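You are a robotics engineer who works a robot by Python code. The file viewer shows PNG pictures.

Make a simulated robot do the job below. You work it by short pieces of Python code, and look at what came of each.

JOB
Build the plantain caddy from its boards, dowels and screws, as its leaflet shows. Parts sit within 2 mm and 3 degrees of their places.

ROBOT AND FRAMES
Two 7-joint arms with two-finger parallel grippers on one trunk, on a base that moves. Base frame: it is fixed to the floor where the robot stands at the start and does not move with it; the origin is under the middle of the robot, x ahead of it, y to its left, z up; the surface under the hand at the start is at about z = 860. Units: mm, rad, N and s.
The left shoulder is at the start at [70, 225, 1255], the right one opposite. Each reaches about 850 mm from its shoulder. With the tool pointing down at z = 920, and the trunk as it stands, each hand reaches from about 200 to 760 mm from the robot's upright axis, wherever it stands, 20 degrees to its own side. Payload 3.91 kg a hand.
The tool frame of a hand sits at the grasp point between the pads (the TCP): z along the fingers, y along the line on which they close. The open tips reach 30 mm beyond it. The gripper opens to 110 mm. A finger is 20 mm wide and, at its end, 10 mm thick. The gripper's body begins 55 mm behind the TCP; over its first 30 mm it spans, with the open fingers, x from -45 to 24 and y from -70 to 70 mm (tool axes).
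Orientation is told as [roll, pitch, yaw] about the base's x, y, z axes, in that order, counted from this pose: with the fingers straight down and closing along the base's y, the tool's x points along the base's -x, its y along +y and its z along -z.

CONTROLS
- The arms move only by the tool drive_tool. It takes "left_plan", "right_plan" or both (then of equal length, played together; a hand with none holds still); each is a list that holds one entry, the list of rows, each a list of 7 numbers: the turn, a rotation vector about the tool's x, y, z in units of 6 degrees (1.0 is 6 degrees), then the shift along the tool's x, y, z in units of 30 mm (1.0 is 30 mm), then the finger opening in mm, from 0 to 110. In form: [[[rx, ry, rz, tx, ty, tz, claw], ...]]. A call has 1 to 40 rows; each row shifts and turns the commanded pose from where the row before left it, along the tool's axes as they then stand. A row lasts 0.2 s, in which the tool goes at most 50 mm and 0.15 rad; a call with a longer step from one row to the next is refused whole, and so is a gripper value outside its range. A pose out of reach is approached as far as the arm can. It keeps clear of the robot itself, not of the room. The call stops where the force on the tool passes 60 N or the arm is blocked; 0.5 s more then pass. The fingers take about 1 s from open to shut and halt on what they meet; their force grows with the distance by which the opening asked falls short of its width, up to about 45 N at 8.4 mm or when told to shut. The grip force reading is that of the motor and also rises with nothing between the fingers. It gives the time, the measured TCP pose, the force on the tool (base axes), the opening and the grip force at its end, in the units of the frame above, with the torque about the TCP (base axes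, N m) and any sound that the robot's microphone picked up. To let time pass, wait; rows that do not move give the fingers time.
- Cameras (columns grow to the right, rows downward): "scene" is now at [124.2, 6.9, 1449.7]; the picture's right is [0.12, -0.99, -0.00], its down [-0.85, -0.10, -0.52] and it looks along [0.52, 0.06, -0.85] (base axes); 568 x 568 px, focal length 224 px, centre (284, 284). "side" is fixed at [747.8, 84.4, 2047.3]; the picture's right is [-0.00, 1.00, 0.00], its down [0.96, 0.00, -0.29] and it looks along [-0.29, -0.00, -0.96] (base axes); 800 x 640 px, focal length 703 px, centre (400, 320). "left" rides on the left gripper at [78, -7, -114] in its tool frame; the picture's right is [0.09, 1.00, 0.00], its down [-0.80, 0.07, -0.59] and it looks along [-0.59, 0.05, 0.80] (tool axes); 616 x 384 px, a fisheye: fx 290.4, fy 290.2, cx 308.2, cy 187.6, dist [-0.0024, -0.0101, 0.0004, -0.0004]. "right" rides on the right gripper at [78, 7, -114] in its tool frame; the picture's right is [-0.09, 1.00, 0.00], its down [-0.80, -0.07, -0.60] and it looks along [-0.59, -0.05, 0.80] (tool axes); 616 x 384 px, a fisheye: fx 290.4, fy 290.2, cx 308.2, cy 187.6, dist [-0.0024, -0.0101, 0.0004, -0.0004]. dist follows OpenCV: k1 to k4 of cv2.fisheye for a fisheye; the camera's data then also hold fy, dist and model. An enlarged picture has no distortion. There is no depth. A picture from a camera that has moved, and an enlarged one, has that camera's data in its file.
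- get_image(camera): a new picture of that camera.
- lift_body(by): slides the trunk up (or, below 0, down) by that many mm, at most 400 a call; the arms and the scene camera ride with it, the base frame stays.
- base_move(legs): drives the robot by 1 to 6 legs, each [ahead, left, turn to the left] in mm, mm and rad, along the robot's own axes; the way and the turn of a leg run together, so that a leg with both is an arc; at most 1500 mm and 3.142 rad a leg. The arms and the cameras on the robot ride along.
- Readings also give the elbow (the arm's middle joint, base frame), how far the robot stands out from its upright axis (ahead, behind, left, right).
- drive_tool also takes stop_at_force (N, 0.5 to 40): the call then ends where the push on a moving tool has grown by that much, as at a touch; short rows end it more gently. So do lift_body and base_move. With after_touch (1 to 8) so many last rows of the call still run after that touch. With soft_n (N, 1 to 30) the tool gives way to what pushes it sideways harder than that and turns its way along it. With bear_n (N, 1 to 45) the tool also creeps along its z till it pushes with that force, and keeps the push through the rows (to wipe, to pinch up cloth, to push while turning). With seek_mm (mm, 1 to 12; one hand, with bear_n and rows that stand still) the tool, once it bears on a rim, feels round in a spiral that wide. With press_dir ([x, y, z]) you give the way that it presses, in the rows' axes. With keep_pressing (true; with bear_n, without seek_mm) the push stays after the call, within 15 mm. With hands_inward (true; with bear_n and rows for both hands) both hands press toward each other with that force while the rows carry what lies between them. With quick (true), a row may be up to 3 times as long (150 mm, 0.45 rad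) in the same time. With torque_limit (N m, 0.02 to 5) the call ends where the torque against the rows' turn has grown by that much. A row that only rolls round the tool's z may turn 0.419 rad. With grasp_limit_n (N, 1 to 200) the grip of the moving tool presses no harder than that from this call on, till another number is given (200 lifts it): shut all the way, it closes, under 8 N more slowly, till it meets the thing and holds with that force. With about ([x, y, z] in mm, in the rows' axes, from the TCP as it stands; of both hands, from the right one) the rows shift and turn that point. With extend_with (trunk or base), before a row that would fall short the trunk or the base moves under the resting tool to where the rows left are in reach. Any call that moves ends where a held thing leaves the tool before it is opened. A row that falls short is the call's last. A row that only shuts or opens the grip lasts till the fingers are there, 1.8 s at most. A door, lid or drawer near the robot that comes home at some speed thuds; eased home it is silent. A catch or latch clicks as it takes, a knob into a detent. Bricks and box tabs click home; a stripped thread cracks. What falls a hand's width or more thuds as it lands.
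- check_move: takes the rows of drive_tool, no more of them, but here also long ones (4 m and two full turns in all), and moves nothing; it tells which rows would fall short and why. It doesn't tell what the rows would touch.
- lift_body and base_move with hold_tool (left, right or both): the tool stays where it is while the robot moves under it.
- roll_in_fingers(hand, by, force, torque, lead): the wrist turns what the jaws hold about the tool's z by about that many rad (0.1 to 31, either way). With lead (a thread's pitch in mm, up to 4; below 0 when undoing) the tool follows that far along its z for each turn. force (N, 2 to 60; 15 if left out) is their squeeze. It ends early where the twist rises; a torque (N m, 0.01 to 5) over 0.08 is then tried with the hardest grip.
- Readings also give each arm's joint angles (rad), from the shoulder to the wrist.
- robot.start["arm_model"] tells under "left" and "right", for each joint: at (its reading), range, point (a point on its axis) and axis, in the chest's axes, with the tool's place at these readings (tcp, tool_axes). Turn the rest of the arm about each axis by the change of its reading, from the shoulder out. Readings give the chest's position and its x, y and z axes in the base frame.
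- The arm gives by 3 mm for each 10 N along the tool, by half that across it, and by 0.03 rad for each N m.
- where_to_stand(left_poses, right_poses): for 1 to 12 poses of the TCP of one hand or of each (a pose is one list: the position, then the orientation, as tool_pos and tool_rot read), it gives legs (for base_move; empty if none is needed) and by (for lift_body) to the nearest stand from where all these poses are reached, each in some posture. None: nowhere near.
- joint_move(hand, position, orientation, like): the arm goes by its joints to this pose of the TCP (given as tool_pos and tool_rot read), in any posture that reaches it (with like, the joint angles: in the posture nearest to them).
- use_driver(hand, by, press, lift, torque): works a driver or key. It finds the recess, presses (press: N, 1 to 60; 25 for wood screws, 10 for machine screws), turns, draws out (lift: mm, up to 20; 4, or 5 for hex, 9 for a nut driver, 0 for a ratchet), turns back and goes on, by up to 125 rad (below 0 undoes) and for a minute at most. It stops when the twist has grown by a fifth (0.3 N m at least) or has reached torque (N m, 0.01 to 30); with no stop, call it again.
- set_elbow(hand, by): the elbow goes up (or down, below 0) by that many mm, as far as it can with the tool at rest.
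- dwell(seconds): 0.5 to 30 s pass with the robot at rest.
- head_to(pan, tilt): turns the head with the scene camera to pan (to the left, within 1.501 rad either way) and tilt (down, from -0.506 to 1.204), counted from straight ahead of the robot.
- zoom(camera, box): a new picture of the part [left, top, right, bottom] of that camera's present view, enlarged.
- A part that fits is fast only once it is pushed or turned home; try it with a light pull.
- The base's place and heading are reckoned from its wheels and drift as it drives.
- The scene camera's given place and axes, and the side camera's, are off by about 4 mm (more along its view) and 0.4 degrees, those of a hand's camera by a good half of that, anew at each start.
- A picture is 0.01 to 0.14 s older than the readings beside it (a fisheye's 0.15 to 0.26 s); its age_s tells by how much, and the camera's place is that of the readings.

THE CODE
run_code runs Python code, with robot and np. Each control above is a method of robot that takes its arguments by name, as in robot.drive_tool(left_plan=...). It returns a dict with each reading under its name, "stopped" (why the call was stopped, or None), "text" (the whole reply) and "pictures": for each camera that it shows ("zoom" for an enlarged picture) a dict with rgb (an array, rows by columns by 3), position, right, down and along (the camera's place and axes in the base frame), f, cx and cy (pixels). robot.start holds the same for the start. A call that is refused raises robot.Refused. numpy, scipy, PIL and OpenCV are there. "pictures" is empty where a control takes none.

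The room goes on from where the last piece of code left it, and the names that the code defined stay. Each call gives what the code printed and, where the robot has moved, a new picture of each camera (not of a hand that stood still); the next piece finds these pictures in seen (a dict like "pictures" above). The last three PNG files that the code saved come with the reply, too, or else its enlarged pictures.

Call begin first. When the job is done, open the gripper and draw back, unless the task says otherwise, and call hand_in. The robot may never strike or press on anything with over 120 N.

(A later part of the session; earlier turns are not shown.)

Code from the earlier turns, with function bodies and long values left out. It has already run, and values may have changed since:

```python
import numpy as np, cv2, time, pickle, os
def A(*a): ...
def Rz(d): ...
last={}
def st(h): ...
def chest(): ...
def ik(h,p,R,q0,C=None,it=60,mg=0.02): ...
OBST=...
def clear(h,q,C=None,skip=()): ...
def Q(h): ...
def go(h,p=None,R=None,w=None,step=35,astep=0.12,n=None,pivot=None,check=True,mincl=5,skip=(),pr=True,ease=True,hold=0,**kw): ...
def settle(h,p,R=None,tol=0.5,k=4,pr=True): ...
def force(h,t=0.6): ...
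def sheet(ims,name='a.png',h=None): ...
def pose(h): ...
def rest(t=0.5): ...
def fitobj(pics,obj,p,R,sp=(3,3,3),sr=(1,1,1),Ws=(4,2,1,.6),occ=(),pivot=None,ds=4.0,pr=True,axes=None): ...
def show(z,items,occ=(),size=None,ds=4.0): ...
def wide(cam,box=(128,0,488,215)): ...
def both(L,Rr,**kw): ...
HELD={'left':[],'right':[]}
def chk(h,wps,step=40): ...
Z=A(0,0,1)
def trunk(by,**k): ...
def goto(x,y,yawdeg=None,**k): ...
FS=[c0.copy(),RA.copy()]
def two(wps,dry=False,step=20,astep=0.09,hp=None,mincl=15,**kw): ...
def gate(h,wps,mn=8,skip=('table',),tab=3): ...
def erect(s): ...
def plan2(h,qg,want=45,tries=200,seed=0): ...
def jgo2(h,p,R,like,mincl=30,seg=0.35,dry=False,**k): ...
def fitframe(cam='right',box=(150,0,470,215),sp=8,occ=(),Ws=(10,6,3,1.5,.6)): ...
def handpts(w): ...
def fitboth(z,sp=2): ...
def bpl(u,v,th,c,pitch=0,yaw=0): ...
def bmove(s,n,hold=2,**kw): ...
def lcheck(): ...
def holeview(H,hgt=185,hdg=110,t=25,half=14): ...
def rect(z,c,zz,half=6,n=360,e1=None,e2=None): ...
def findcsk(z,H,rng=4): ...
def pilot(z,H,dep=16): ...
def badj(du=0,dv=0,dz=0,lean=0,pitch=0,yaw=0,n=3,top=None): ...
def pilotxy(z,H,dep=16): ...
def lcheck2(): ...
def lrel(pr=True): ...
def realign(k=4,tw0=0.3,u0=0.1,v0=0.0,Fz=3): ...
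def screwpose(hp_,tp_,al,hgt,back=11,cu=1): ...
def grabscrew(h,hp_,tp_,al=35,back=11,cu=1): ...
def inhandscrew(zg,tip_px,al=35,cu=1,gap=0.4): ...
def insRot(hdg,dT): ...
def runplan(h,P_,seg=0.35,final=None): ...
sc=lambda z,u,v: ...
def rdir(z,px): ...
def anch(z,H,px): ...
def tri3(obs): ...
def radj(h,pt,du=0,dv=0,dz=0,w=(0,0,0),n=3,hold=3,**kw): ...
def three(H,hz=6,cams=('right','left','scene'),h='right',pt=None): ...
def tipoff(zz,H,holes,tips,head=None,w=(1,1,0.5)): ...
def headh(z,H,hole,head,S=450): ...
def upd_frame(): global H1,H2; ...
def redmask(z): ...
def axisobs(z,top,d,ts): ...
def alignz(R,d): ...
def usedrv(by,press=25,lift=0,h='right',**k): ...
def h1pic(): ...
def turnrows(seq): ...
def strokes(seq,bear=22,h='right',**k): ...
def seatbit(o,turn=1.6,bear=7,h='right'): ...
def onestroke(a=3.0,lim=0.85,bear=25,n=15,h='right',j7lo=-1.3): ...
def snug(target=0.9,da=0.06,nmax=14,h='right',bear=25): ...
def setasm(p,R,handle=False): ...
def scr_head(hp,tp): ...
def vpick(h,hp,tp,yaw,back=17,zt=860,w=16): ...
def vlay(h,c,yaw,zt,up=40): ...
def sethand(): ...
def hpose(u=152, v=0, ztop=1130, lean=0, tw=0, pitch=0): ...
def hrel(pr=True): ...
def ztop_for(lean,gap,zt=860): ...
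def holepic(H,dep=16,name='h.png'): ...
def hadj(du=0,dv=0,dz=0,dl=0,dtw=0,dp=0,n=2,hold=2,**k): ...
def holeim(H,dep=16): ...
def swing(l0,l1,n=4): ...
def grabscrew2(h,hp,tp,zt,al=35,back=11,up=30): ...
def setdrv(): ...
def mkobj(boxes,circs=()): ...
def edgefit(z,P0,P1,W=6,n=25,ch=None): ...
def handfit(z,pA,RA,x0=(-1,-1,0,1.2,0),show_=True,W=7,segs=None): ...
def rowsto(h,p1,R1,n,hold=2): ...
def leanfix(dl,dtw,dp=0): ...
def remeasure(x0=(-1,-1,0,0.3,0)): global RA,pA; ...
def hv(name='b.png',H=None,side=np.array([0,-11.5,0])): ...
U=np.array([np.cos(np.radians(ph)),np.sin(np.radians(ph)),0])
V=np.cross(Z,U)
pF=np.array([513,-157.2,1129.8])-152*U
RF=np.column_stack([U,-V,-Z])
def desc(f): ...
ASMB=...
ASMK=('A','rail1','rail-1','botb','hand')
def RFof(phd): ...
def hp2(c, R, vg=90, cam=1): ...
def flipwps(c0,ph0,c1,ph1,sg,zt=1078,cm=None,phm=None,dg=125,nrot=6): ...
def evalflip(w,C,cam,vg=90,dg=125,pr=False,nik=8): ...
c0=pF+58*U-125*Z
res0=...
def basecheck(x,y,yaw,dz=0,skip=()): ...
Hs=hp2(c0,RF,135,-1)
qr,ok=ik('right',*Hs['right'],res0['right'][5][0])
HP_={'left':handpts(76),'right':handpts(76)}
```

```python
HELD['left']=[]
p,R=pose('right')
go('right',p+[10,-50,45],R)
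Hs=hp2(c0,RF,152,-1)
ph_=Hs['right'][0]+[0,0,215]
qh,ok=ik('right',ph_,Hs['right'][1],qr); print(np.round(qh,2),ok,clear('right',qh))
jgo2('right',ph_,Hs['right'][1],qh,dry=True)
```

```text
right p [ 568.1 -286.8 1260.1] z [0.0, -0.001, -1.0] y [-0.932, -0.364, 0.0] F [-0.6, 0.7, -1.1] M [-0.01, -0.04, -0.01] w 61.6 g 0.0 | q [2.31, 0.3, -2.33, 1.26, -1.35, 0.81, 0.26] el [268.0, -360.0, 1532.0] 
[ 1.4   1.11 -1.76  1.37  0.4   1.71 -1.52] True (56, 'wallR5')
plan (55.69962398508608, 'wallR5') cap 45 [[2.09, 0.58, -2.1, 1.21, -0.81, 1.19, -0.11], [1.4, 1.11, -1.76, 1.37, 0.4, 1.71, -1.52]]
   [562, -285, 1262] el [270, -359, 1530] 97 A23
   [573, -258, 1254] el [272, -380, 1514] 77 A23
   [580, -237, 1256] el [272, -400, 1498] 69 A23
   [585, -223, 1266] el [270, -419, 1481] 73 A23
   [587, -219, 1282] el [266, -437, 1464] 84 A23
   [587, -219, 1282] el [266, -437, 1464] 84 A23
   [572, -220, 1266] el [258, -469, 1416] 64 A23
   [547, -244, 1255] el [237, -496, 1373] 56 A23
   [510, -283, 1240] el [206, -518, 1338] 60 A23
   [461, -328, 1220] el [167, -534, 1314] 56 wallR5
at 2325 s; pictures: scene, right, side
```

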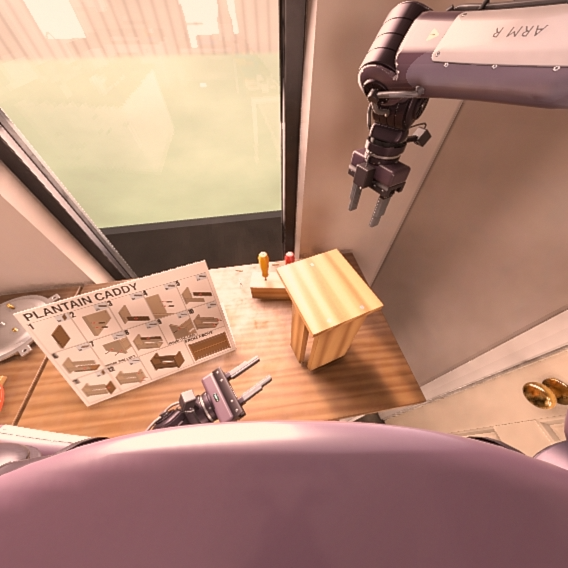

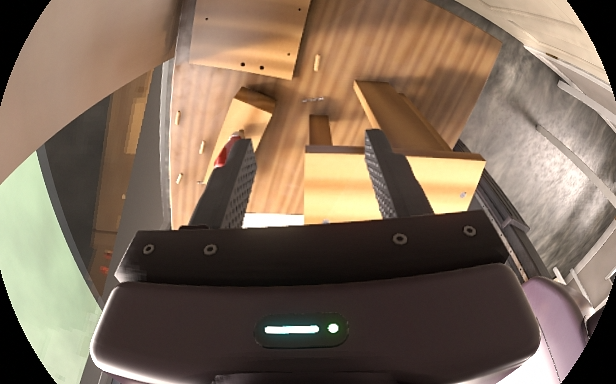

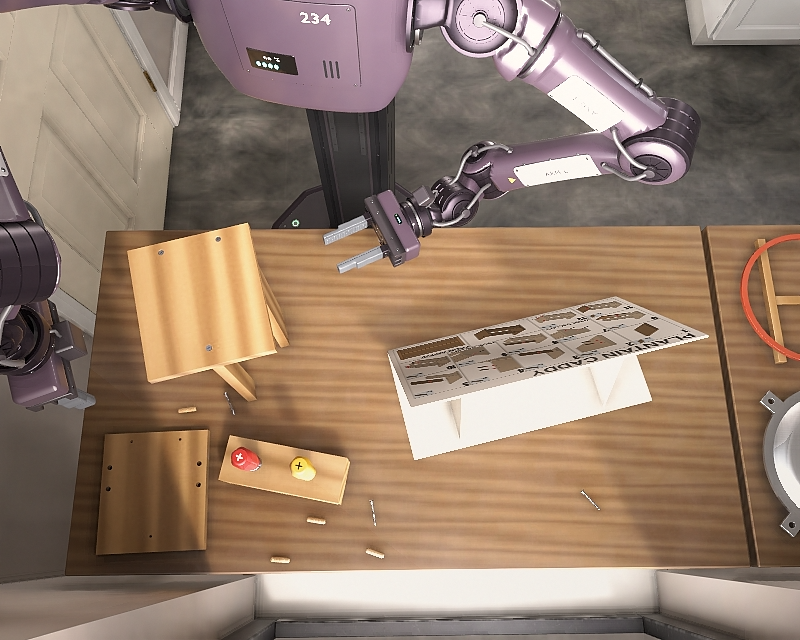

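```python
Hs=hp2(c0,RF,142,-1)
ph_=Hs['right'][0]+[0,0,215]
qh,ok=ik('right',ph_,Hs['right'][1],qr)
jgo2('right',ph_,Hs['right'][1],qh)
st('right'); print(clear('right',Q('right')))
go('left',Hs['left'][0]+15*V+[0,0,110],Hs['left'][1],w=76)
go('right',Hs['right'][0]+[0,0,110],Hs['right'][1],w=76)
rest(0.7)
ASM=mkobj(ASMB)
zl=wide('left',(128,0,488,215)); zr=wide('right',(128,0,488,215))
sheet([show(zl,[(ASM,pF,RF)]),show(zr,[(ASM,pF,RF)])],'a.png')
```

```text
plan (52.8402161309138, 'A23') cap 45 [[2.1, 0.58, -2.11, 1.22, -0.81, 1.19, -0.11], [1.42, 1.12, -1.79, 1.41, 0.42, 1.68, -1.51]]
right p [ 459.1 -319.8 1219.7] z [-0.254, 0.967, 0.001] y [0.967, 0.254, -0.001] F [0.0, 0.1, 0.3] M [-0.01, 0.0, -0.01] w 61.6 g 0.0 | q [1.45, 1.14, -1.83, 1.44, 0.4, 1.66, -1.55] el [166.0, -536.0, 1322.0] 
right p [ 459.1 -319.8 1219.7] z [-0.254, 0.967, 0.001] y [0.967, 0.254, -0.001] F [0.0, 0.1, 0.3] M [-0.01, 0.0, -0.01] w 61.6 g 0.0 | q [1.45, 1.14, -1.83, 1.44, 0.4, 1.66, -1.55] el [166.0, -536.0, 1322.0] 
(52, 'wallR5')
left p [ 382.2  -28.3 1113.3] z [0.26, -0.966, -0.001] y [-0.966, -0.26, 0.001] F [-0.1, -0.9, -0.1] M [0.01, 0.01, -0.02] w 76.7 g 0.1 | q [0.98, 1.29, -1.93, 2.29, 0.44, 0.3, -2.31] el [246.0, 457.0, 1283.0] 
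right p [ 457.5 -317.9 1115.1] z [-0.257, 0.966, 0.001] y [0.966, 0.257, 0.002] F [1.1, -0.5, 0.3] M [0.01, 0.0, -0.01] w 75.5 g 0.1 | q [1.25, 1.0, -1.88, 1.24, 0.49, 1.7, -1.68] el [194.0, -518.0, 1283.0]
at 2337 s; pictures: scene, right, left, side, a.png
```

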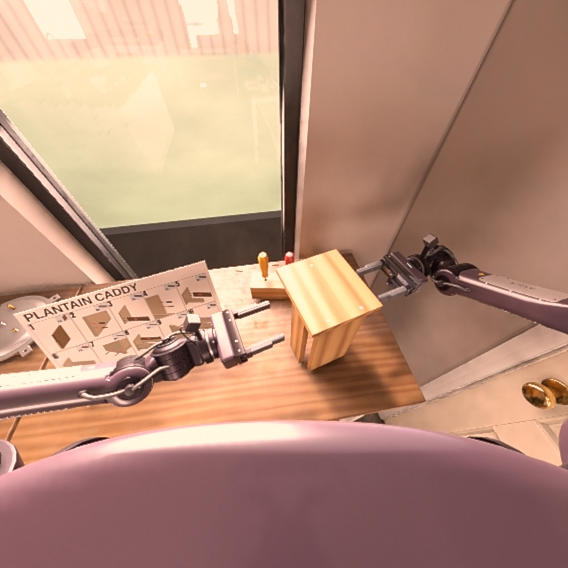

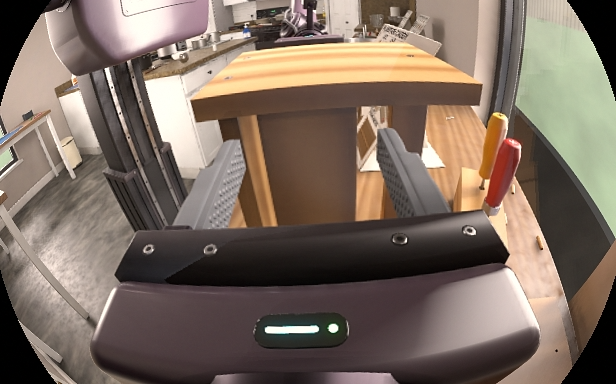

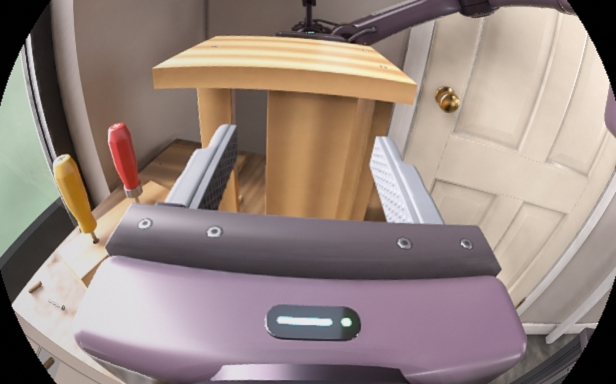

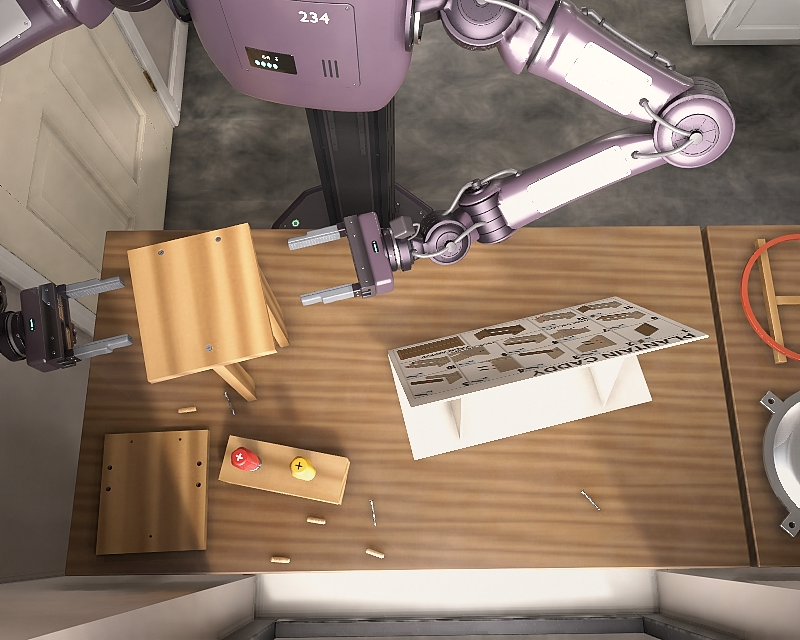

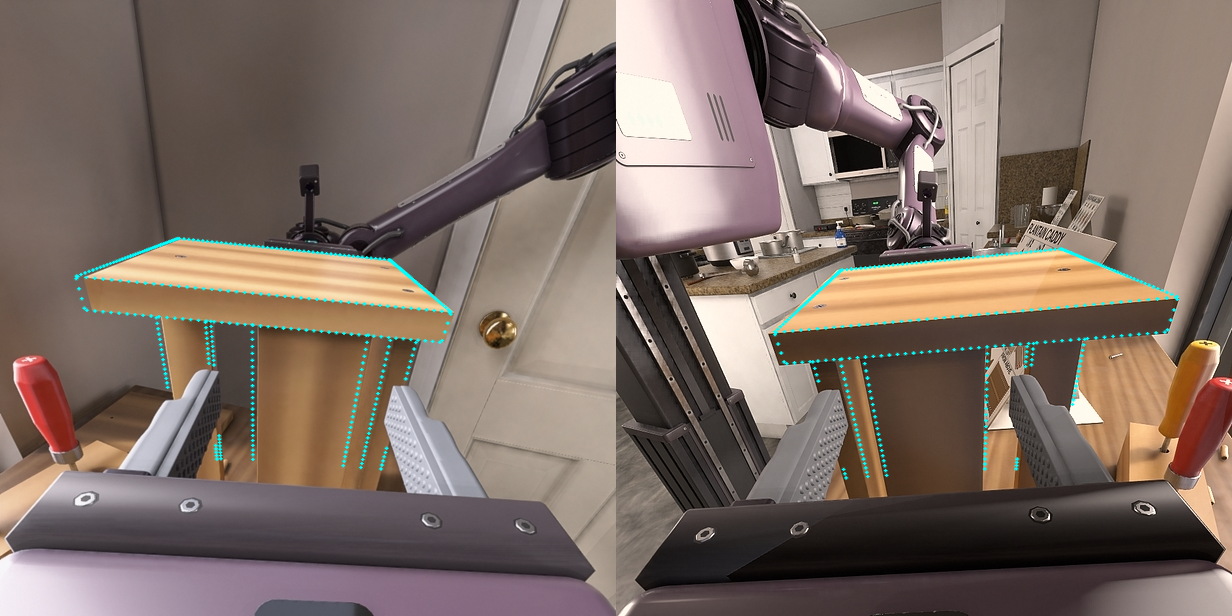

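```python
fits={}
for nm,pics in (('L',[zl]),('R',[zr]),('both',[zl,zr])):
    res=fitobj(pics,ASM,pF-3*U,RF,sp=(5,5,0.5),sr=(0.05,0.05,1.5),Ws=(5,3,2,1,0.6),ds=3.0)
    fits[nm]=(res[0],res[1]); print(nm,res[0],np.degrees(np.arctan2(res[1][1,0],res[1][0,0])), 'c',res[0]+res[1]@A(58,0,125))
pF,RF=fits['both']
sheet([show(zl,[(ASM,pF,RF)]),show(zr,[(ASM,pF,RF)])],'a.png')
```

```text
fit n [488] in 0.77 d [ 1.22 -1.72 -0.53] rot [-0.03 -0.04  0.13] sd [0.05 0.11 0.03] [0.01 0.01 0.03]
L [ 364.4  -198.64 1129.27] 14.982874342541239 c [ 420.52 -183.71 1004.3 ]
fit n [430] in 0.78 d [ 2.13 -3.32  0.84] rot [0.04 0.16 0.31] sd [0.05 0.1  0.03] [0.01 0.01 0.03]
R [ 365.31 -200.25 1130.64] 15.15558424071627 c [ 420.94 -185.01 1005.49]
fit n [489, 431] in 0.56 d [ 1.17 -1.08 -0.33] rot [-0.03  0.01  0.14] sd [0.04 0.07 0.02] [0.01 0.01 0.02]
both [ 364.35 -198.   1129.47] 14.985404660703132 c [ 420.37 -183.06 1004.46]
at 2337 s; pictures: a.png
```

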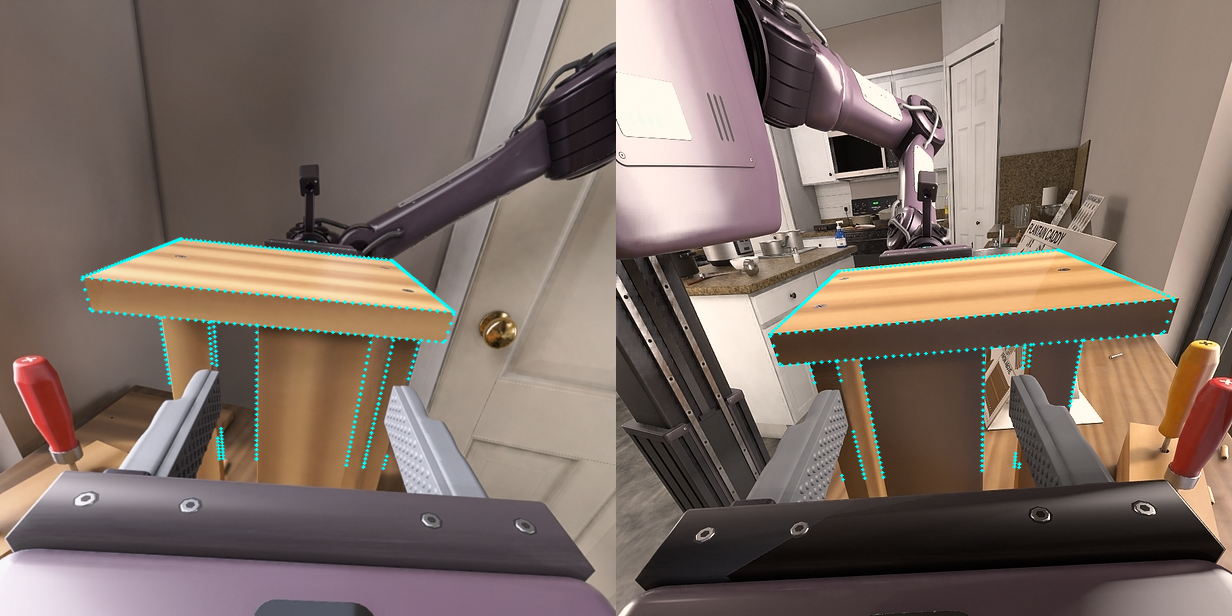

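```python
ph=15.0; RF=RFof(ph); U=RF[:,0].copy(); V=np.cross(Z,U)
c0=A(420.5,-183.7,1005.); pF=c0-RF@A(58,0,125); setasm(pF,RF,handle=True)
Hs=hp2(c0,RF,135,-1)
go('left',Hs['left'][0],Hs['left'][1],w=74); go('right',Hs['right'][0],Hs['right'][1],w=74)
for h in ('left','right'): settle(h,*Hs[h])
Hg=hp2(c0,RF,90,-1)
for h in ('left','right'):
    go(h,*Hg[h],check=False,step=8,stop_at_force=5)
    settle(h,*Hg[h])
rest(0.6)
for h in ('left','right'): st(h)
```

```text
left p [ 386.2  -52.5 1005.3] z [0.255, -0.967, 0.001] y [-0.967, -0.255, -0.001] F [0.2, 0.4, 1.3] M [0.0, 0.0, 0.0] w 74.4 g 0.0 | q [0.82, 0.99, -1.98, 1.95, 0.62, 0.36, -2.34] el [283.0, 407.0, 1210.0] 
right p [ 454.8 -314.3 1005.6] z [-0.256, 0.967, -0.001] y [0.967, 0.256, -0.001] F [0.2, 0.1, -0.8] M [0.0, 0.02, 0.01] w 73.5 g 0.0 | q [1.01, 0.79, -1.82, 0.91, 0.5, 1.78, -1.83] el [218.0, -482.0, 1221.0] 
left p [ 386.8  -53.2 1004.3] z [0.256, -0.967, 0.006] y [-0.967, -0.256, 0.004] F [-0.1, -0.1, 0.1] M [0.01, -0.05, 0.01] w 74.4 g 0.0 | q [0.81, 0.98, -1.97, 1.94, 0.62, 0.37, -2.34] el [284.0, 408.0, 1210.0] 
right p [ 455.8 -315.4 1005.3] z [-0.259, 0.966, -0.004] y [0.966, 0.259, 0.005] F [-0.2, -0.5, 0.5] M [0.0, 0.02, 0.02] w 73.5 g 0.1 | q [1.02, 0.79, -1.82, 0.91, 0.51, 1.78, -1.83] el [218.0, -480.0, 1219.0] 
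left p [ 396.2  -96.8 1004.3] z [0.255, -0.967, -0.001] y [-0.967, -0.255, 0.0] F [0.0, -0.5, -0.4] M [0.02, 0.01, 0.0] w 74.4 g 0.2 | q [0.81, 0.86, -1.92, 1.89, 0.59, 0.28, -2.33] el [304.0, 382.0, 1192.0] 
left p [ 397.7  -97.6 1004.9] z [0.256, -0.967, 0.004] y [-0.967, -0.256, 0.007] F [0.0, 0.0, -0.5] M [0.0, 0.03, 0.0] w 74.4 g 0.0 | q [0.82, 0.85, -1.94, 1.88, 0.61, 0.28, -2.32] el [303.0, 376.0, 1194.0] 
right p [ 443.3 -268.2 1006.8] z [-0.256, 0.967, -0.002] y [0.967, 0.256, 0.001] F [0.2, 0.4, 0.3] M [0.0, -0.01, 0.01] w 73.5 g 0.1 | q [1.06, 0.8, -1.95, 1.07, 0.6, 1.63, -1.78] el [222.0, -480.0, 1229.0] 
right p [ 443.5 -270.8 1006.3] z [-0.26, 0.966, -0.001] y [0.966, 0.26, 0.001] F [0.3, 0.4, 1.1] M [0.0, 0.01, -0.02] w 73.5 g 0.1 | q [1.07, 0.8, -1.95, 1.07, 0.61, 1.63, -1.78] el [219.0, -484.0, 1230.0] 
left p [ 397.8  -97.5 1005. ] z [0.256, -0.967, 0.004] y [-0.967, -0.256, 0.006] F [0.4, 0.8, -0.3] M [0.02, 0.01, 0.01] w 74.4 g 0.1 | q [0.82, 0.85, -1.94, 1.88, 0.61, 0.28, -2.32] el [303.0, 376.0, 1194.0] 
right p [ 443.4 -270.8 1006.3] z [-0.259, 0.966, -0.002] y [0.966, 0.259, 0.002] F [0.3, -0.8, -0.6] M [0.05, 0.02, 0.0] w 73.5 g 0.1 | q [1.07, 0.8, -1.95, 1.07, 0.61, 1.63, -1.78] el [219.0, -484.0, 1230.0]
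at 2356 s; pictures: scene, right, left, side
```

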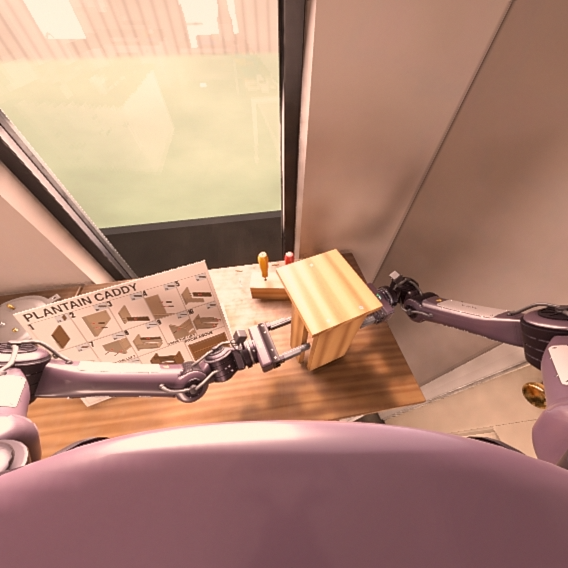

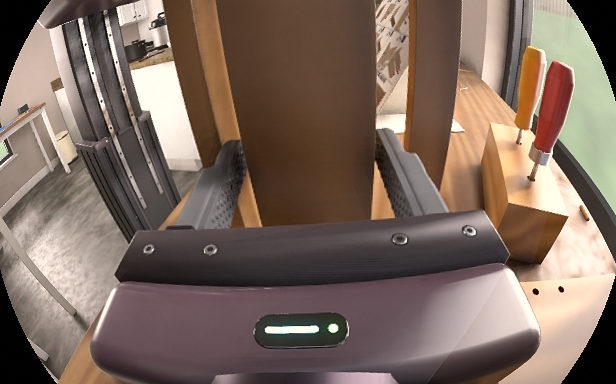

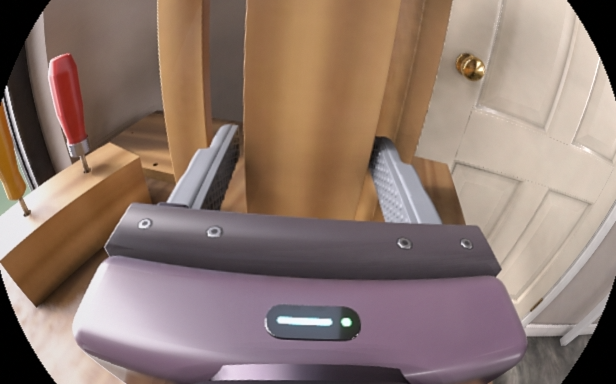

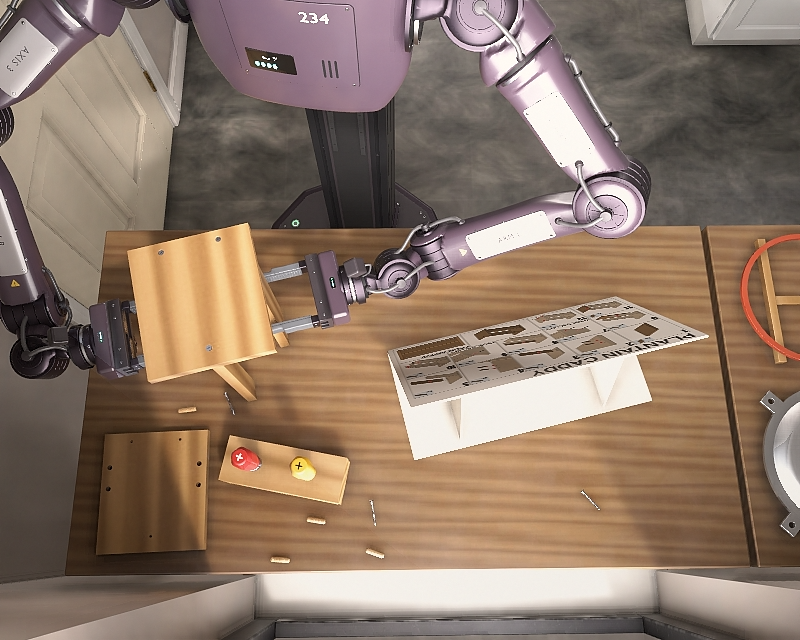

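```python
z7=lambda w:[0,0,0,0,0,0,w]
both([z7(66)],[z7(66)]); both([z7(0)]*3,[z7(0)]*3); rest(0.6)
for h in ('left','right'): st(h)
for k in ASMK: OBST.pop(k,None)
FS[0]=c0.copy(); FS[1]=RF.copy()
HPF=lambda c,R: hp2(c,R,90,-1)
W=flipwps(c0,15.0,(410,-90),10,-1,cm=(402,-100))
two(W[1:],dry=True,hp=HPF)
print(FS)
```

```text
left p [ 397.2  -96.7 1006.8] z [0.26, -0.966, -0.005] y [-0.966, -0.26, -0.002] F [-0.8, 0.6, 0.4] M [0.39, 0.09, -0.08] w 63.8 g 44.9 | q [0.82, 0.86, -1.94, 1.89, 0.6, 0.27, -2.33] el [304.0, 380.0, 1198.0] 
right p [ 443.5 -270.9 1006.4] z [-0.255, 0.967, 0.002] y [0.967, 0.255, -0.001] F [1.6, 1.8, 0.4] M [-0.41, -0.16, -0.09] w 63.7 g 44.9 | q [1.06, 0.8, -1.94, 1.07, 0.6, 1.63, -1.78] el [222.0, -483.0, 1232.0] 
67 every row is in reach {'left': {'ok': True, 'cl': (37, 'table18'), 'sc': 88, 'mg': 0.36}, 'right': {'ok': True, 'cl': (37, 'table18'), 'sc': 193, 'mg': 0.23}}
[array([ 420.5, -183.7, 1005. ]), array([[ 0.97,  0.26, -0.  ],
       [ 0.26, -0.97, -0.  ],
       [ 0.  , -0.  , -1.  ]])]
at 2358 s; pictures: scene, right, left, side
```

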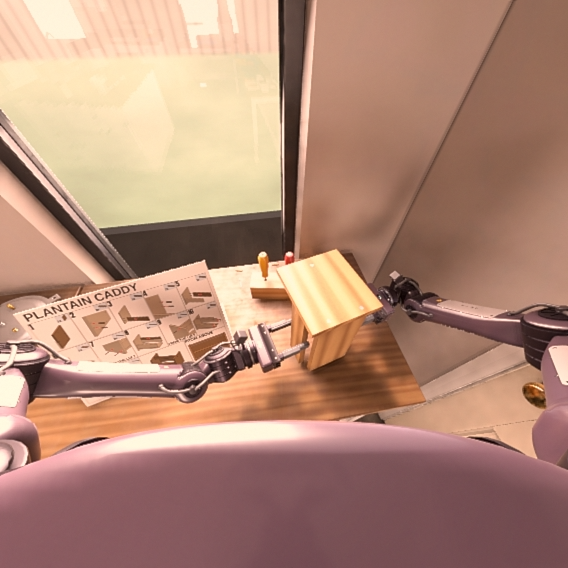

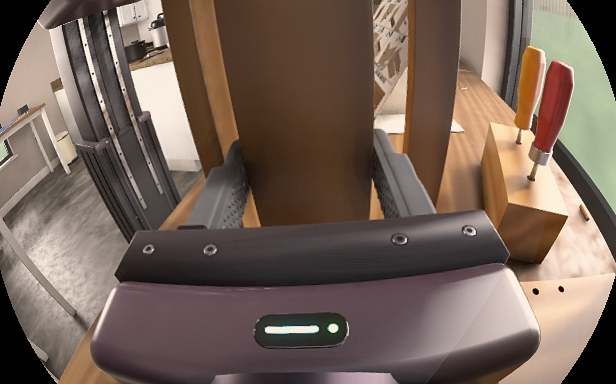

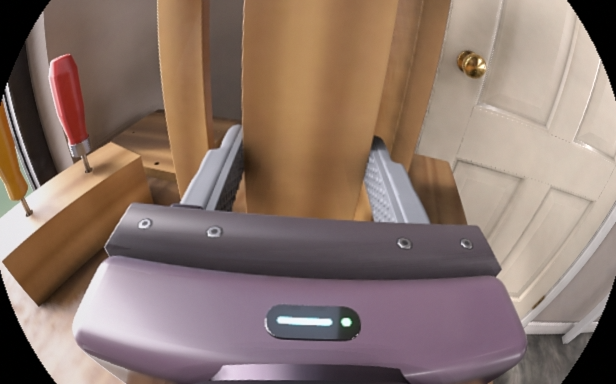

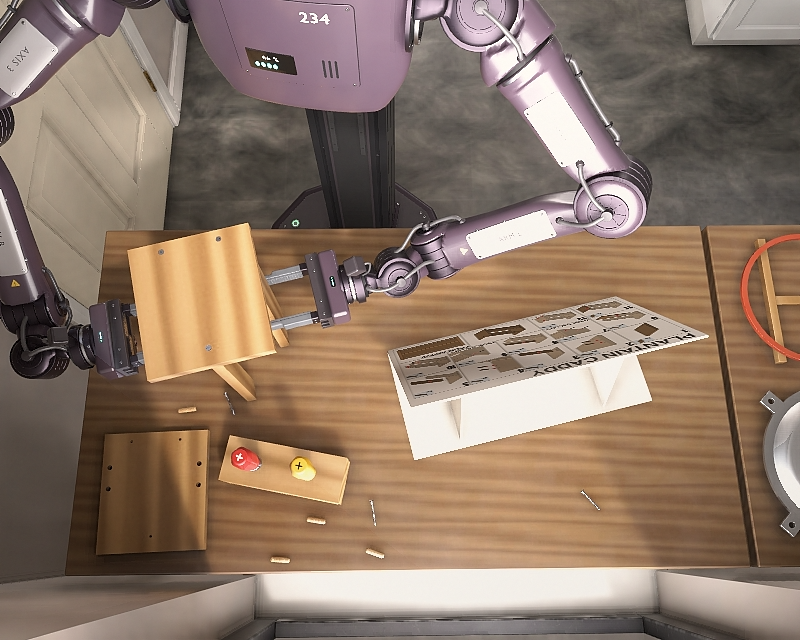

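```python
two([(c0+[0,0,12],RF)],hp=HPF,step=4)
print(force('left'),force('right'))
two(W[1:3],hp=HPF,step=12)
print(force('left'),force('right'))
```

```text
left p [ 398.1  -95.9 1015.9] z [0.259, -0.966, -0.009] y [-0.966, -0.259, -0.001] F [-1.5, -1.2, -7.4] M [0.12, 0.0, -0.05] w 63.8 g 44.6 | q [0.84, 0.88, -1.94, 1.93, 0.58, 0.25, -2.33] el [302.0, 386.0, 1205.0] 
right p [ 444.2 -269.3 1017.2] z [-0.258, 0.966, 0.001] y [0.966, 0.258, -0.001] F [2.5, 1.6, -5.7] M [-0.05, 0.02, -0.31] w 63.7 g 44.6 | q [1.1, 0.83, -1.96, 1.12, 0.62, 1.61, -1.76] el [218.0, -489.0, 1238.0] 
(array([-2.3, -1.6, -7.1]), array([ 0.13,  0.01, -0.04])) (array([ 2.6,  1.7, -5.9]), array([ 0.05,  0.01, -0.29]))
left p [ 386.5  -10.9 1077.4] z [0.172, -0.985, -0.005] y [-0.985, -0.172, 0.003] F [-2.4, 0.0, -8.1] M [0.24, -0.01, -0.14] w 63.8 g 44.7 | q [1.02, 1.26, -2.0, 2.17, 0.43, 0.46, -2.28] el [250.0, 455.0, 1280.0] 
right p [ 416.8 -188.1 1079.5] z [-0.172, 0.985, -0.001] y [0.985, 0.172, -0.004] F [1.6, -0.8, -5.1] M [0.0, 0.03, -0.27] w 63.7 g 44.6 | q [1.48, 0.92, -2.33, 1.61, 0.6, 1.19, -1.82] el [219.0, -508.0, 1308.0] 
(array([-2. ,  0. , -7.4]), array([ 0.3 , -0.02, -0.12])) (array([ 2.4, -0.8, -5.3]), array([ 0.01,  0.02, -0.27]))
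at 2367 s; pictures: scene, right, left, side
```

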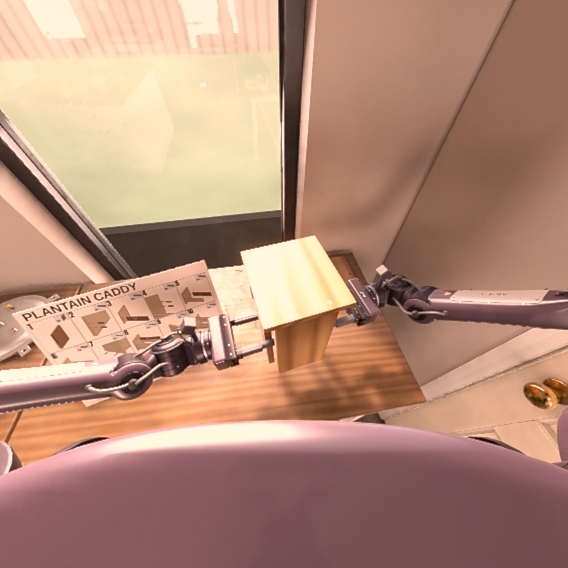

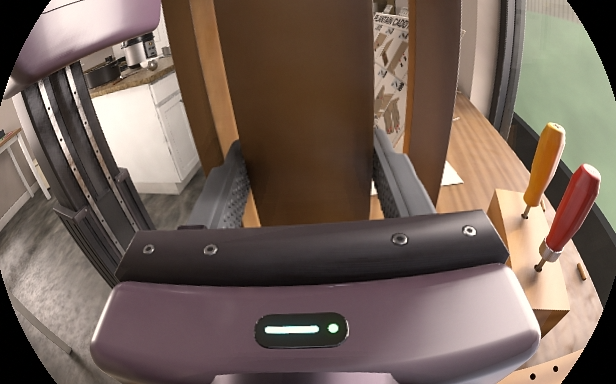

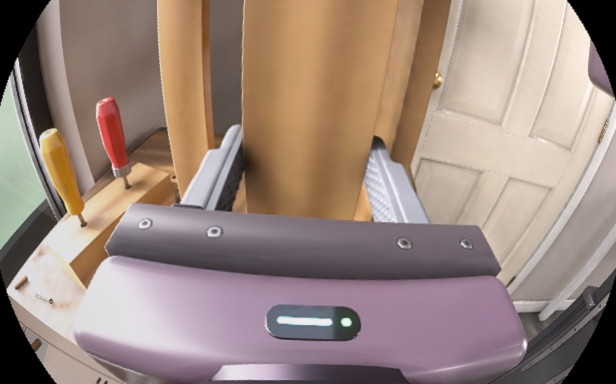

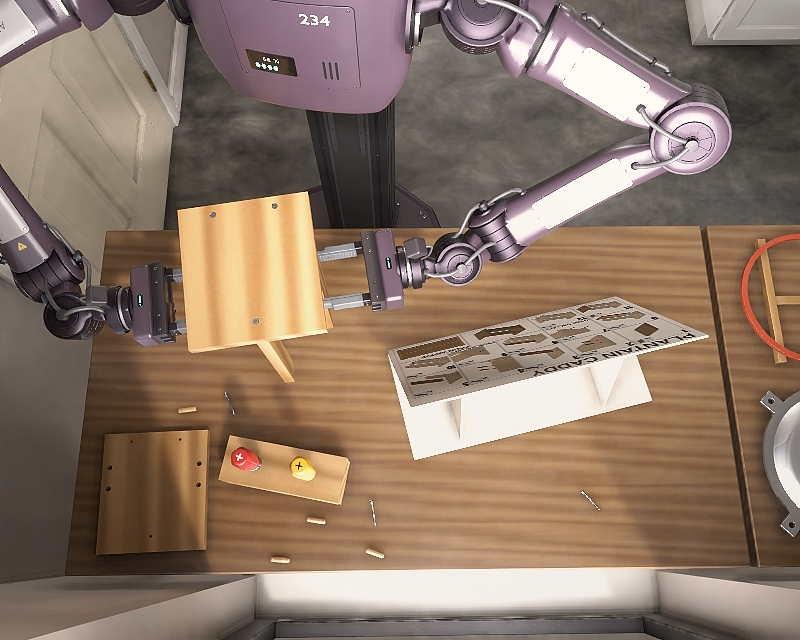

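```python
two(W[3:6],hp=HPF,astep=0.07)
print(force('left'),force('right'))
```

```text
left p [ 385.2  -10.7 1078.8] z [0.167, -0.986, 0.0] y [0.011, 0.002, 1.0] F [-3.9, 0.3, -7.7] M [0.12, 0.19, -0.28] w 63.5 g 45.3 | q [0.9, 1.28, -1.87, 2.16, 0.38, 0.48, -0.73] el [240.0, 455.0, 1272.0] 
right p [ 416.8 -188.5 1078.3] z [-0.17, 0.985, 0.0] y [-0.011, -0.002, -1.0] F [2.7, -1.0, -5.8] M [0.06, 0.25, -0.27] w 63.7 g 44.9 | q [1.3, 1.01, -1.97, 1.65, 0.06, 1.23, -0.59] el [190.0, -523.0, 1287.0] 
(array([-2.5,  0.5, -7.2]), array([ 0.14,  0.22, -0.34])) (array([ 3. , -1.1, -4. ]), array([ 0.05,  0.28, -0.29]))
at 2374 s; pictures: scene, right, left, side
```

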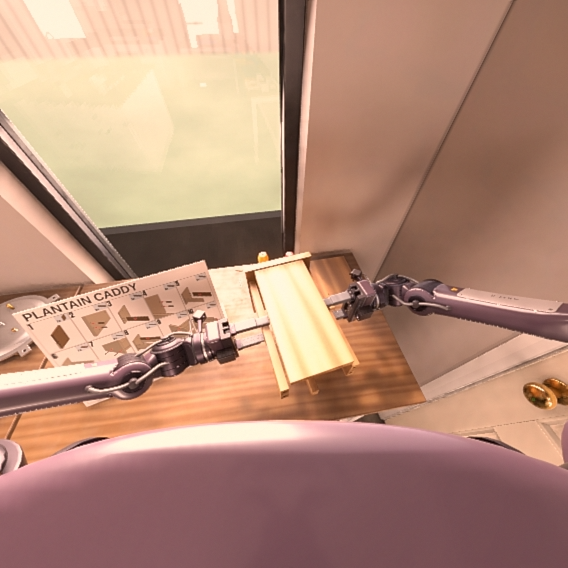

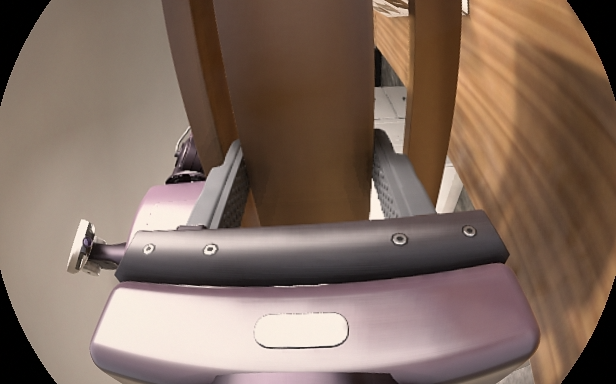

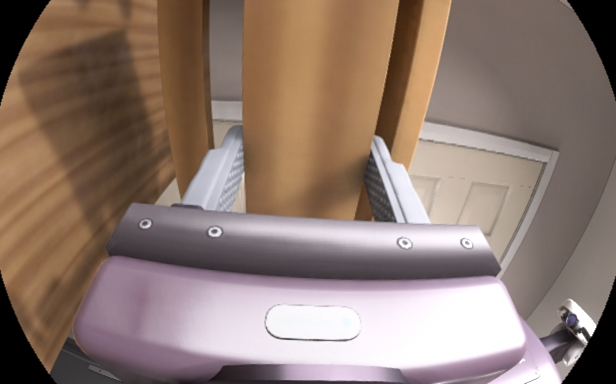

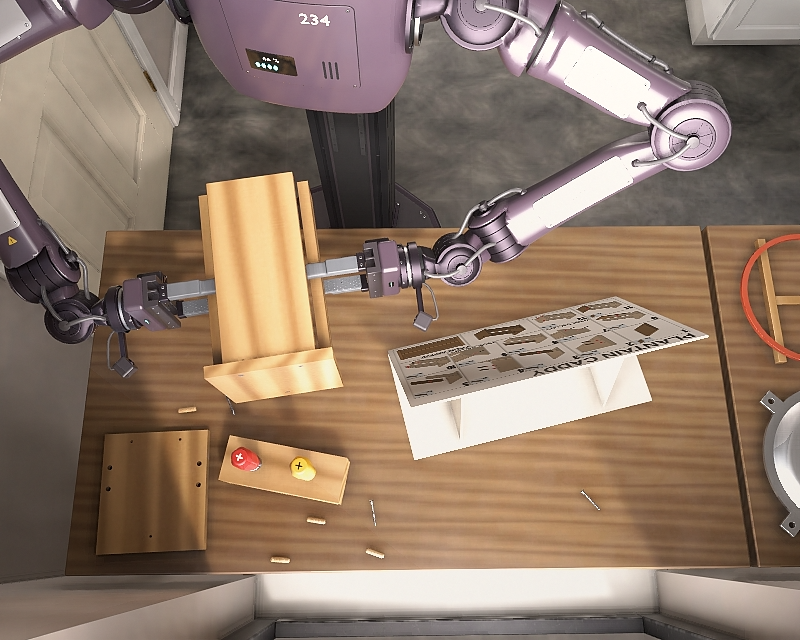

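```python
two(W[6:10],hp=HPF,astep=0.07,step=12)
print(force('left'),force('right'))
c1,R1=W[-1]
two([(c1+[0,0,8],R1)],hp=HPF,step=8)
for dz in (5,3,1.5,0,-1.5,-3):
    two([(c1+[0,0,dz],R1)],hp=HPF,step=2)
    fl,fr=force('left')[0],force('right')[0]; print(dz,fl,fr)
    if fl[2]+fr[2]>-3: break
```

```text
left p [ 393.7   -1.  1048.8] z [0.172, -0.985, 0.006] y [0.985, 0.172, -0.005] F [-0.8, -0.1, -5.6] M [-0.15, 0.02, -0.12] w 63.8 g 45.5 | q [0.75, 1.24, -1.75, 2.06, 0.38, 0.55, 0.82] el [245.0, 451.0, 1256.0] 
right p [ 425.  -178.3 1049. ] z [-0.176, 0.984, -0.002] y [-0.984, -0.176, 0.007] F [2.3, -0.2, -6.5] M [0.0, -0.02, -0.18] w 63.7 g 44.4 | q [1.04, 0.94, -1.62, 1.52, -0.43, 1.22, 0.61] el [194.0, -508.0, 1245.0] 
(array([-1.3, -3.5, -6. ]), array([-0.3 , -0.09,  0.3 ])) (array([ 1.4,  2. , -6.1]), array([ 0.24,  0.12, -0.86]))
left p [ 394.6   -0.3 1009.9] z [0.169, -0.986, 0.003] y [0.986, 0.169, -0.005] F [-2.1, 0.0, -5.0] M [-0.06, 0.03, -0.21] w 63.8 g 44.4 | q [0.7, 1.15, -1.75, 1.94, 0.42, 0.59, 0.8] el [250.0, 440.0, 1236.0] 
right p [ 424.6 -178.3 1007.8] z [-0.174, 0.985, -0.004] y [-0.985, -0.174, 0.004] F [2.3, -0.8, -6.6] M [-0.12, -0.04, -0.23] w 63.7 g 45.1 | q [1.01, 0.86, -1.68, 1.41, -0.41, 1.25, 0.55] el [204.0, -497.0, 1230.0] 
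left p [ 395.4   -1.3 1008.3] z [0.172, -0.985, 0.002] y [0.985, 0.172, -0.004] F [-1.6, 0.1, -4.9] M [0.01, 0.05, -0.29] w 63.8 g 45.3 | q [0.69, 1.15, -1.76, 1.93, 0.42, 0.59, 0.8] el [246.0, 438.0, 1234.0] 
right p [ 425.5 -178.1 1004.7] z [-0.175, 0.985, -0.004] y [-0.985, -0.175, 0.005] F [1.7, -0.4, -6.8] M [-0.09, -0.06, -0.05] w 63.7 g 45.5 | q [1.01, 0.86, -1.68, 1.4, -0.41, 1.26, 0.54] el [206.0, -492.0, 1230.0] 
5 [-1.9 -0.9 -4.9] [ 1.8  0.9 -7.2]
left p [ 393.4   -0.6 1003.7] z [0.17, -0.985, 0.004] y [0.985, 0.17, -0.004] F [-2.5, 0.3, -5.4] M [-0.08, 0.03, -0.25] w 63.8 g 45.0 | q [0.68, 1.14, -1.75, 1.92, 0.43, 0.6, 0.8] el [246.0, 436.0, 1232.0] 
right p [ 424.5 -178.5 1004.1] z [-0.175, 0.984, -0.007] y [-0.985, -0.175, 0.005] F [2.1, 0.3, -8.0] M [-0.19, -0.05, -0.11] w 63.7 g 45.1 | q [1.01, 0.86, -1.68, 1.4, -0.41, 1.26, 0.54] el [205.0, -495.0, 1230.0] 
3 [-2.8  0.1 -5.4] [ 1.4 -0.2 -7.2]
left p [ 394.6   -0.9 1003.4] z [0.168, -0.986, 0.005] y [0.986, 0.168, -0.006] F [-2.1, 1.6, -4.8] M [-0.03, 0.11, -0.95] w 63.8 g 44.7 | q [0.68, 1.14, -1.75, 1.91, 0.43, 0.6, 0.8] el [249.0, 438.0, 1234.0] 
right p [ 425.6 -177.9 1004.3] z [-0.17, 0.985, -0.007] y [-0.985, -0.17, 0.005] F [2.7, -2.0, -8.1] M [-0.28, -0.14, 0.66] w 63.7 g 45.2 | q [1.01, 0.85, -1.68, 1.39, -0.41, 1.26, 0.54] el [205.0, -493.0, 1228.0] 
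1.5 [-4.3 -1.8 -6.2] [ 2.5 -1.3 -8.5]
left p [ 394.6   -0.3 1002.1] z [0.169, -0.986, 0.003] y [0.986, 0.169, -0.004] F [-2.7, -1.2, -5.0] M [-0.11, 0.06, -0.25] w 63.8 g 44.8 | q [0.68, 1.13, -1.75, 1.91, 0.43, 0.6, 0.8] el [252.0, 437.0, 1230.0] 
right p [ 423.8 -178.2 1002. ] z [-0.171, 0.985, -0.008] y [-0.985, -0.171, 0.006] F [3.4, 0.0, -8.1] M [-0.11, -0.04, -0.26] w 63.7 g 44.9 | q [1.01, 0.85, -1.68, 1.39, -0.41, 1.26, 0.54] el [207.0, -492.0, 1226.0] 
0 [-2.2 -0.5 -4.6] [ 3.   0.7 -7.9]
left p [393.6  -0.8 999.4] z [0.166, -0.986, 0.003] y [0.986, 0.166, -0.003] F [-2.4, -1.2, -4.2] M [-0.16, -0.09, -0.06] w 63.8 g 44.4 | q [0.68, 1.13, -1.75, 1.9, 0.43, 0.61, 0.8] el [246.0, 436.0, 1230.0] 
right p [ 423.7 -178.3 1000.6] z [-0.17, 0.985, -0.005] y [-0.985, -0.17, 0.003] F [2.7, 0.6, -8.5] M [0.03, -0.03, -0.57] w 63.7 g 44.9 | q [1.0, 0.85, -1.68, 1.39, -0.41, 1.26, 0.54] el [207.0, -492.0, 1226.0] 
-1.5 [-3.1  0.7 -3.2] [ 3.1 -2.3 -7.8]
left p [393.6  -1.  999.2] z [0.167, -0.986, 0.001] y [0.986, 0.167, -0.001] F [-4.2, 0.1, -0.2] M [0.08, -0.01, -0.24] w 63.5 g 45.1 | q [0.72, 1.13, -1.8, 1.91, 0.45, 0.6, 0.81] el [257.0, 436.0, 1229.0] 
right p [ 424.7 -178.8  999.6] z [-0.17, 0.985, -0.003] y [-0.985, -0.17, 0.001] F [2.9, -0.3, -6.1] M [-0.02, -0.15, -0.22] w 63.7 g 44.6 | q [1.0, 0.85, -1.68, 1.38, -0.41, 1.26, 0.53] el [208.0, -494.0, 1226.0] 
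-3 [-4.3 -1.4 -1.3] [ 2.6  1.4 -6.5]
at 2397 s; pictures: scene, right, left, side
```

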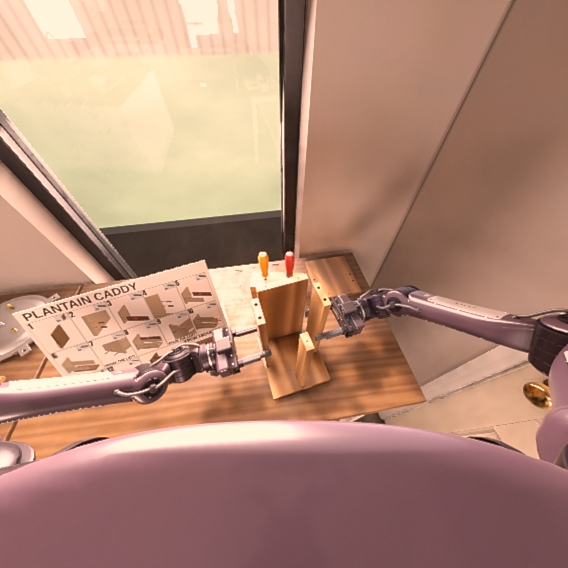

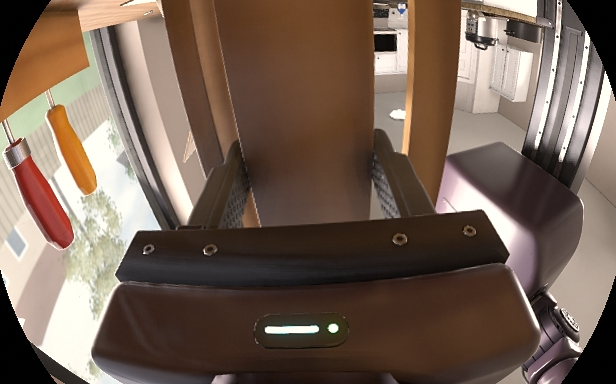

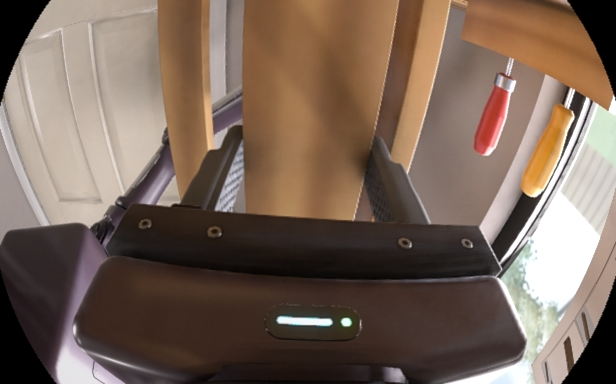

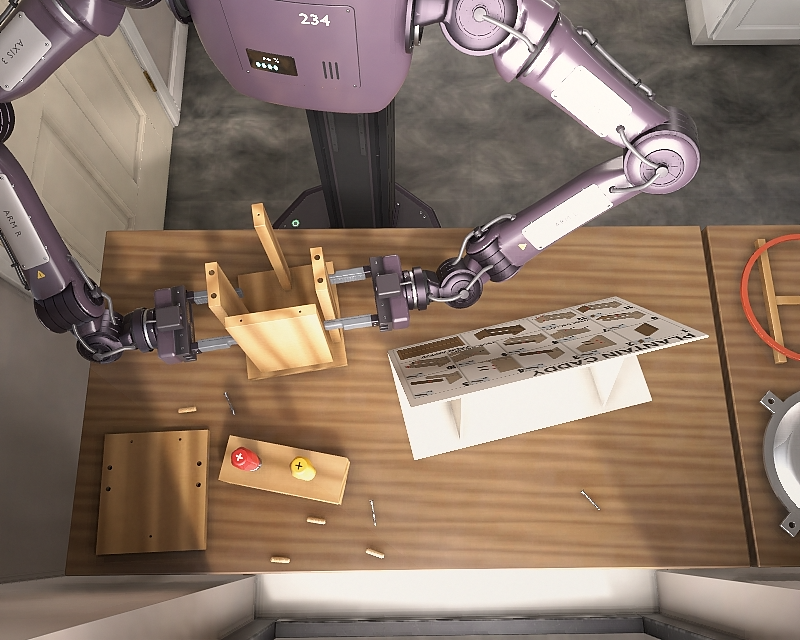

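```python
for dz in (-4.2,-5.4):
    two([(c1+[0,0,dz],R1)],hp=HPF,step=2)
    fl,fr=force('left')[0],force('right')[0]; print(dz,fl,fr)
    if fl[2]+fr[2]>-2: break
both([z7(68)]*2,[z7(68)]*2); both([z7(74)]*2,[z7(74)]*2); rest(0.5)
for h in ('left','right'):
    st(h)
    p,R=pose(h)
    go(h,p-R[:,2]*48,R,check=False,step=10,stop_at_force=5)
pF=c1-R1@A(58,0,125); pF[2]=876; RF=R1.copy()
for k,(c,hs) in zip(ASMK,ASMB): OBST[k]=(pF+RF@c,RF.copy(),hs.copy())
print(pF,RF)
for h in ('left','right'): print(clear(h,Q(h)))
```

```text
left p [393.9  -1.2 999.1] z [0.168, -0.986, -0.001] y [0.986, 0.168, -0.001] F [-2.0, 0.6, 3.4] M [0.31, 0.03, -0.64] w 63.8 g 44.8 | q [0.72, 1.13, -1.8, 1.9, 0.45, 0.6, 0.81] el [257.0, 436.0, 1229.0] 
right p [ 424.4 -178.5  999.3] z [-0.17, 0.985, -0.003] y [-0.985, -0.17, -0.001] F [3.4, -2.5, -2.8] M [-0.23, -0.28, 0.51] w 63.7 g 44.1 | q [1.0, 0.84, -1.68, 1.38, -0.4, 1.26, 0.53] el [206.0, -488.0, 1227.0] 
-4.2 [-1.5  0.6  4.2] [ 2.4 -1.7 -1.2]
left p [395.1  -1.2 999. ] z [0.178, -0.984, -0.001] y [0.984, 0.178, -0.003] F [-0.5, -0.8, -0.2] M [0.0, 0.02, 0.0] w 73.5 g 0.0 | q [0.72, 1.13, -1.8, 1.91, 0.45, 0.59, 0.81] el [254.0, 434.0, 1229.0] 
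left p [384.8  44.7 997.2] z [0.174, -0.985, -0.001] y [0.985, 0.174, -0.004] F [0.5, 0.1, -0.2] M [0.01, -0.02, -0.04] w 73.5 g 0.0 | q [0.68, 1.24, -1.8, 1.91, 0.48, 0.7, 0.82] el [231.0, 454.0, 1250.0] 
right p [ 425.9 -178.3  999.2] z [-0.176, 0.984, 0.0] y [-0.984, -0.176, 0.005] F [0.1, 0.9, 0.1] M [0.03, 0.01, 0.01] w 73.7 g 0.0 | q [1.01, 0.84, -1.69, 1.37, -0.41, 1.28, 0.53] el [210.0, -488.0, 1224.0] 
right p [ 433.5 -226.8  997.1] z [-0.176, 0.984, -0.0] y [-0.984, -0.176, 0.003] F [0.6, -0.1, -1.0] M [-0.03, -0.02, 0.01] w 73.7 g 0.1 | q [1.07, 0.85, -1.77, 1.26, -0.43, 1.41, 0.49] el [213.0, -494.0, 1237.0] 
[467.12 -79.93 876.  ] [[-0.98  0.17  0.  ]
 [-0.17 -0.98  0.  ]
 [ 0.    0.    1.  ]]
(35, 'table18')
(36, 'table18')
at 2408 s; pictures: scene, right, left, side
```

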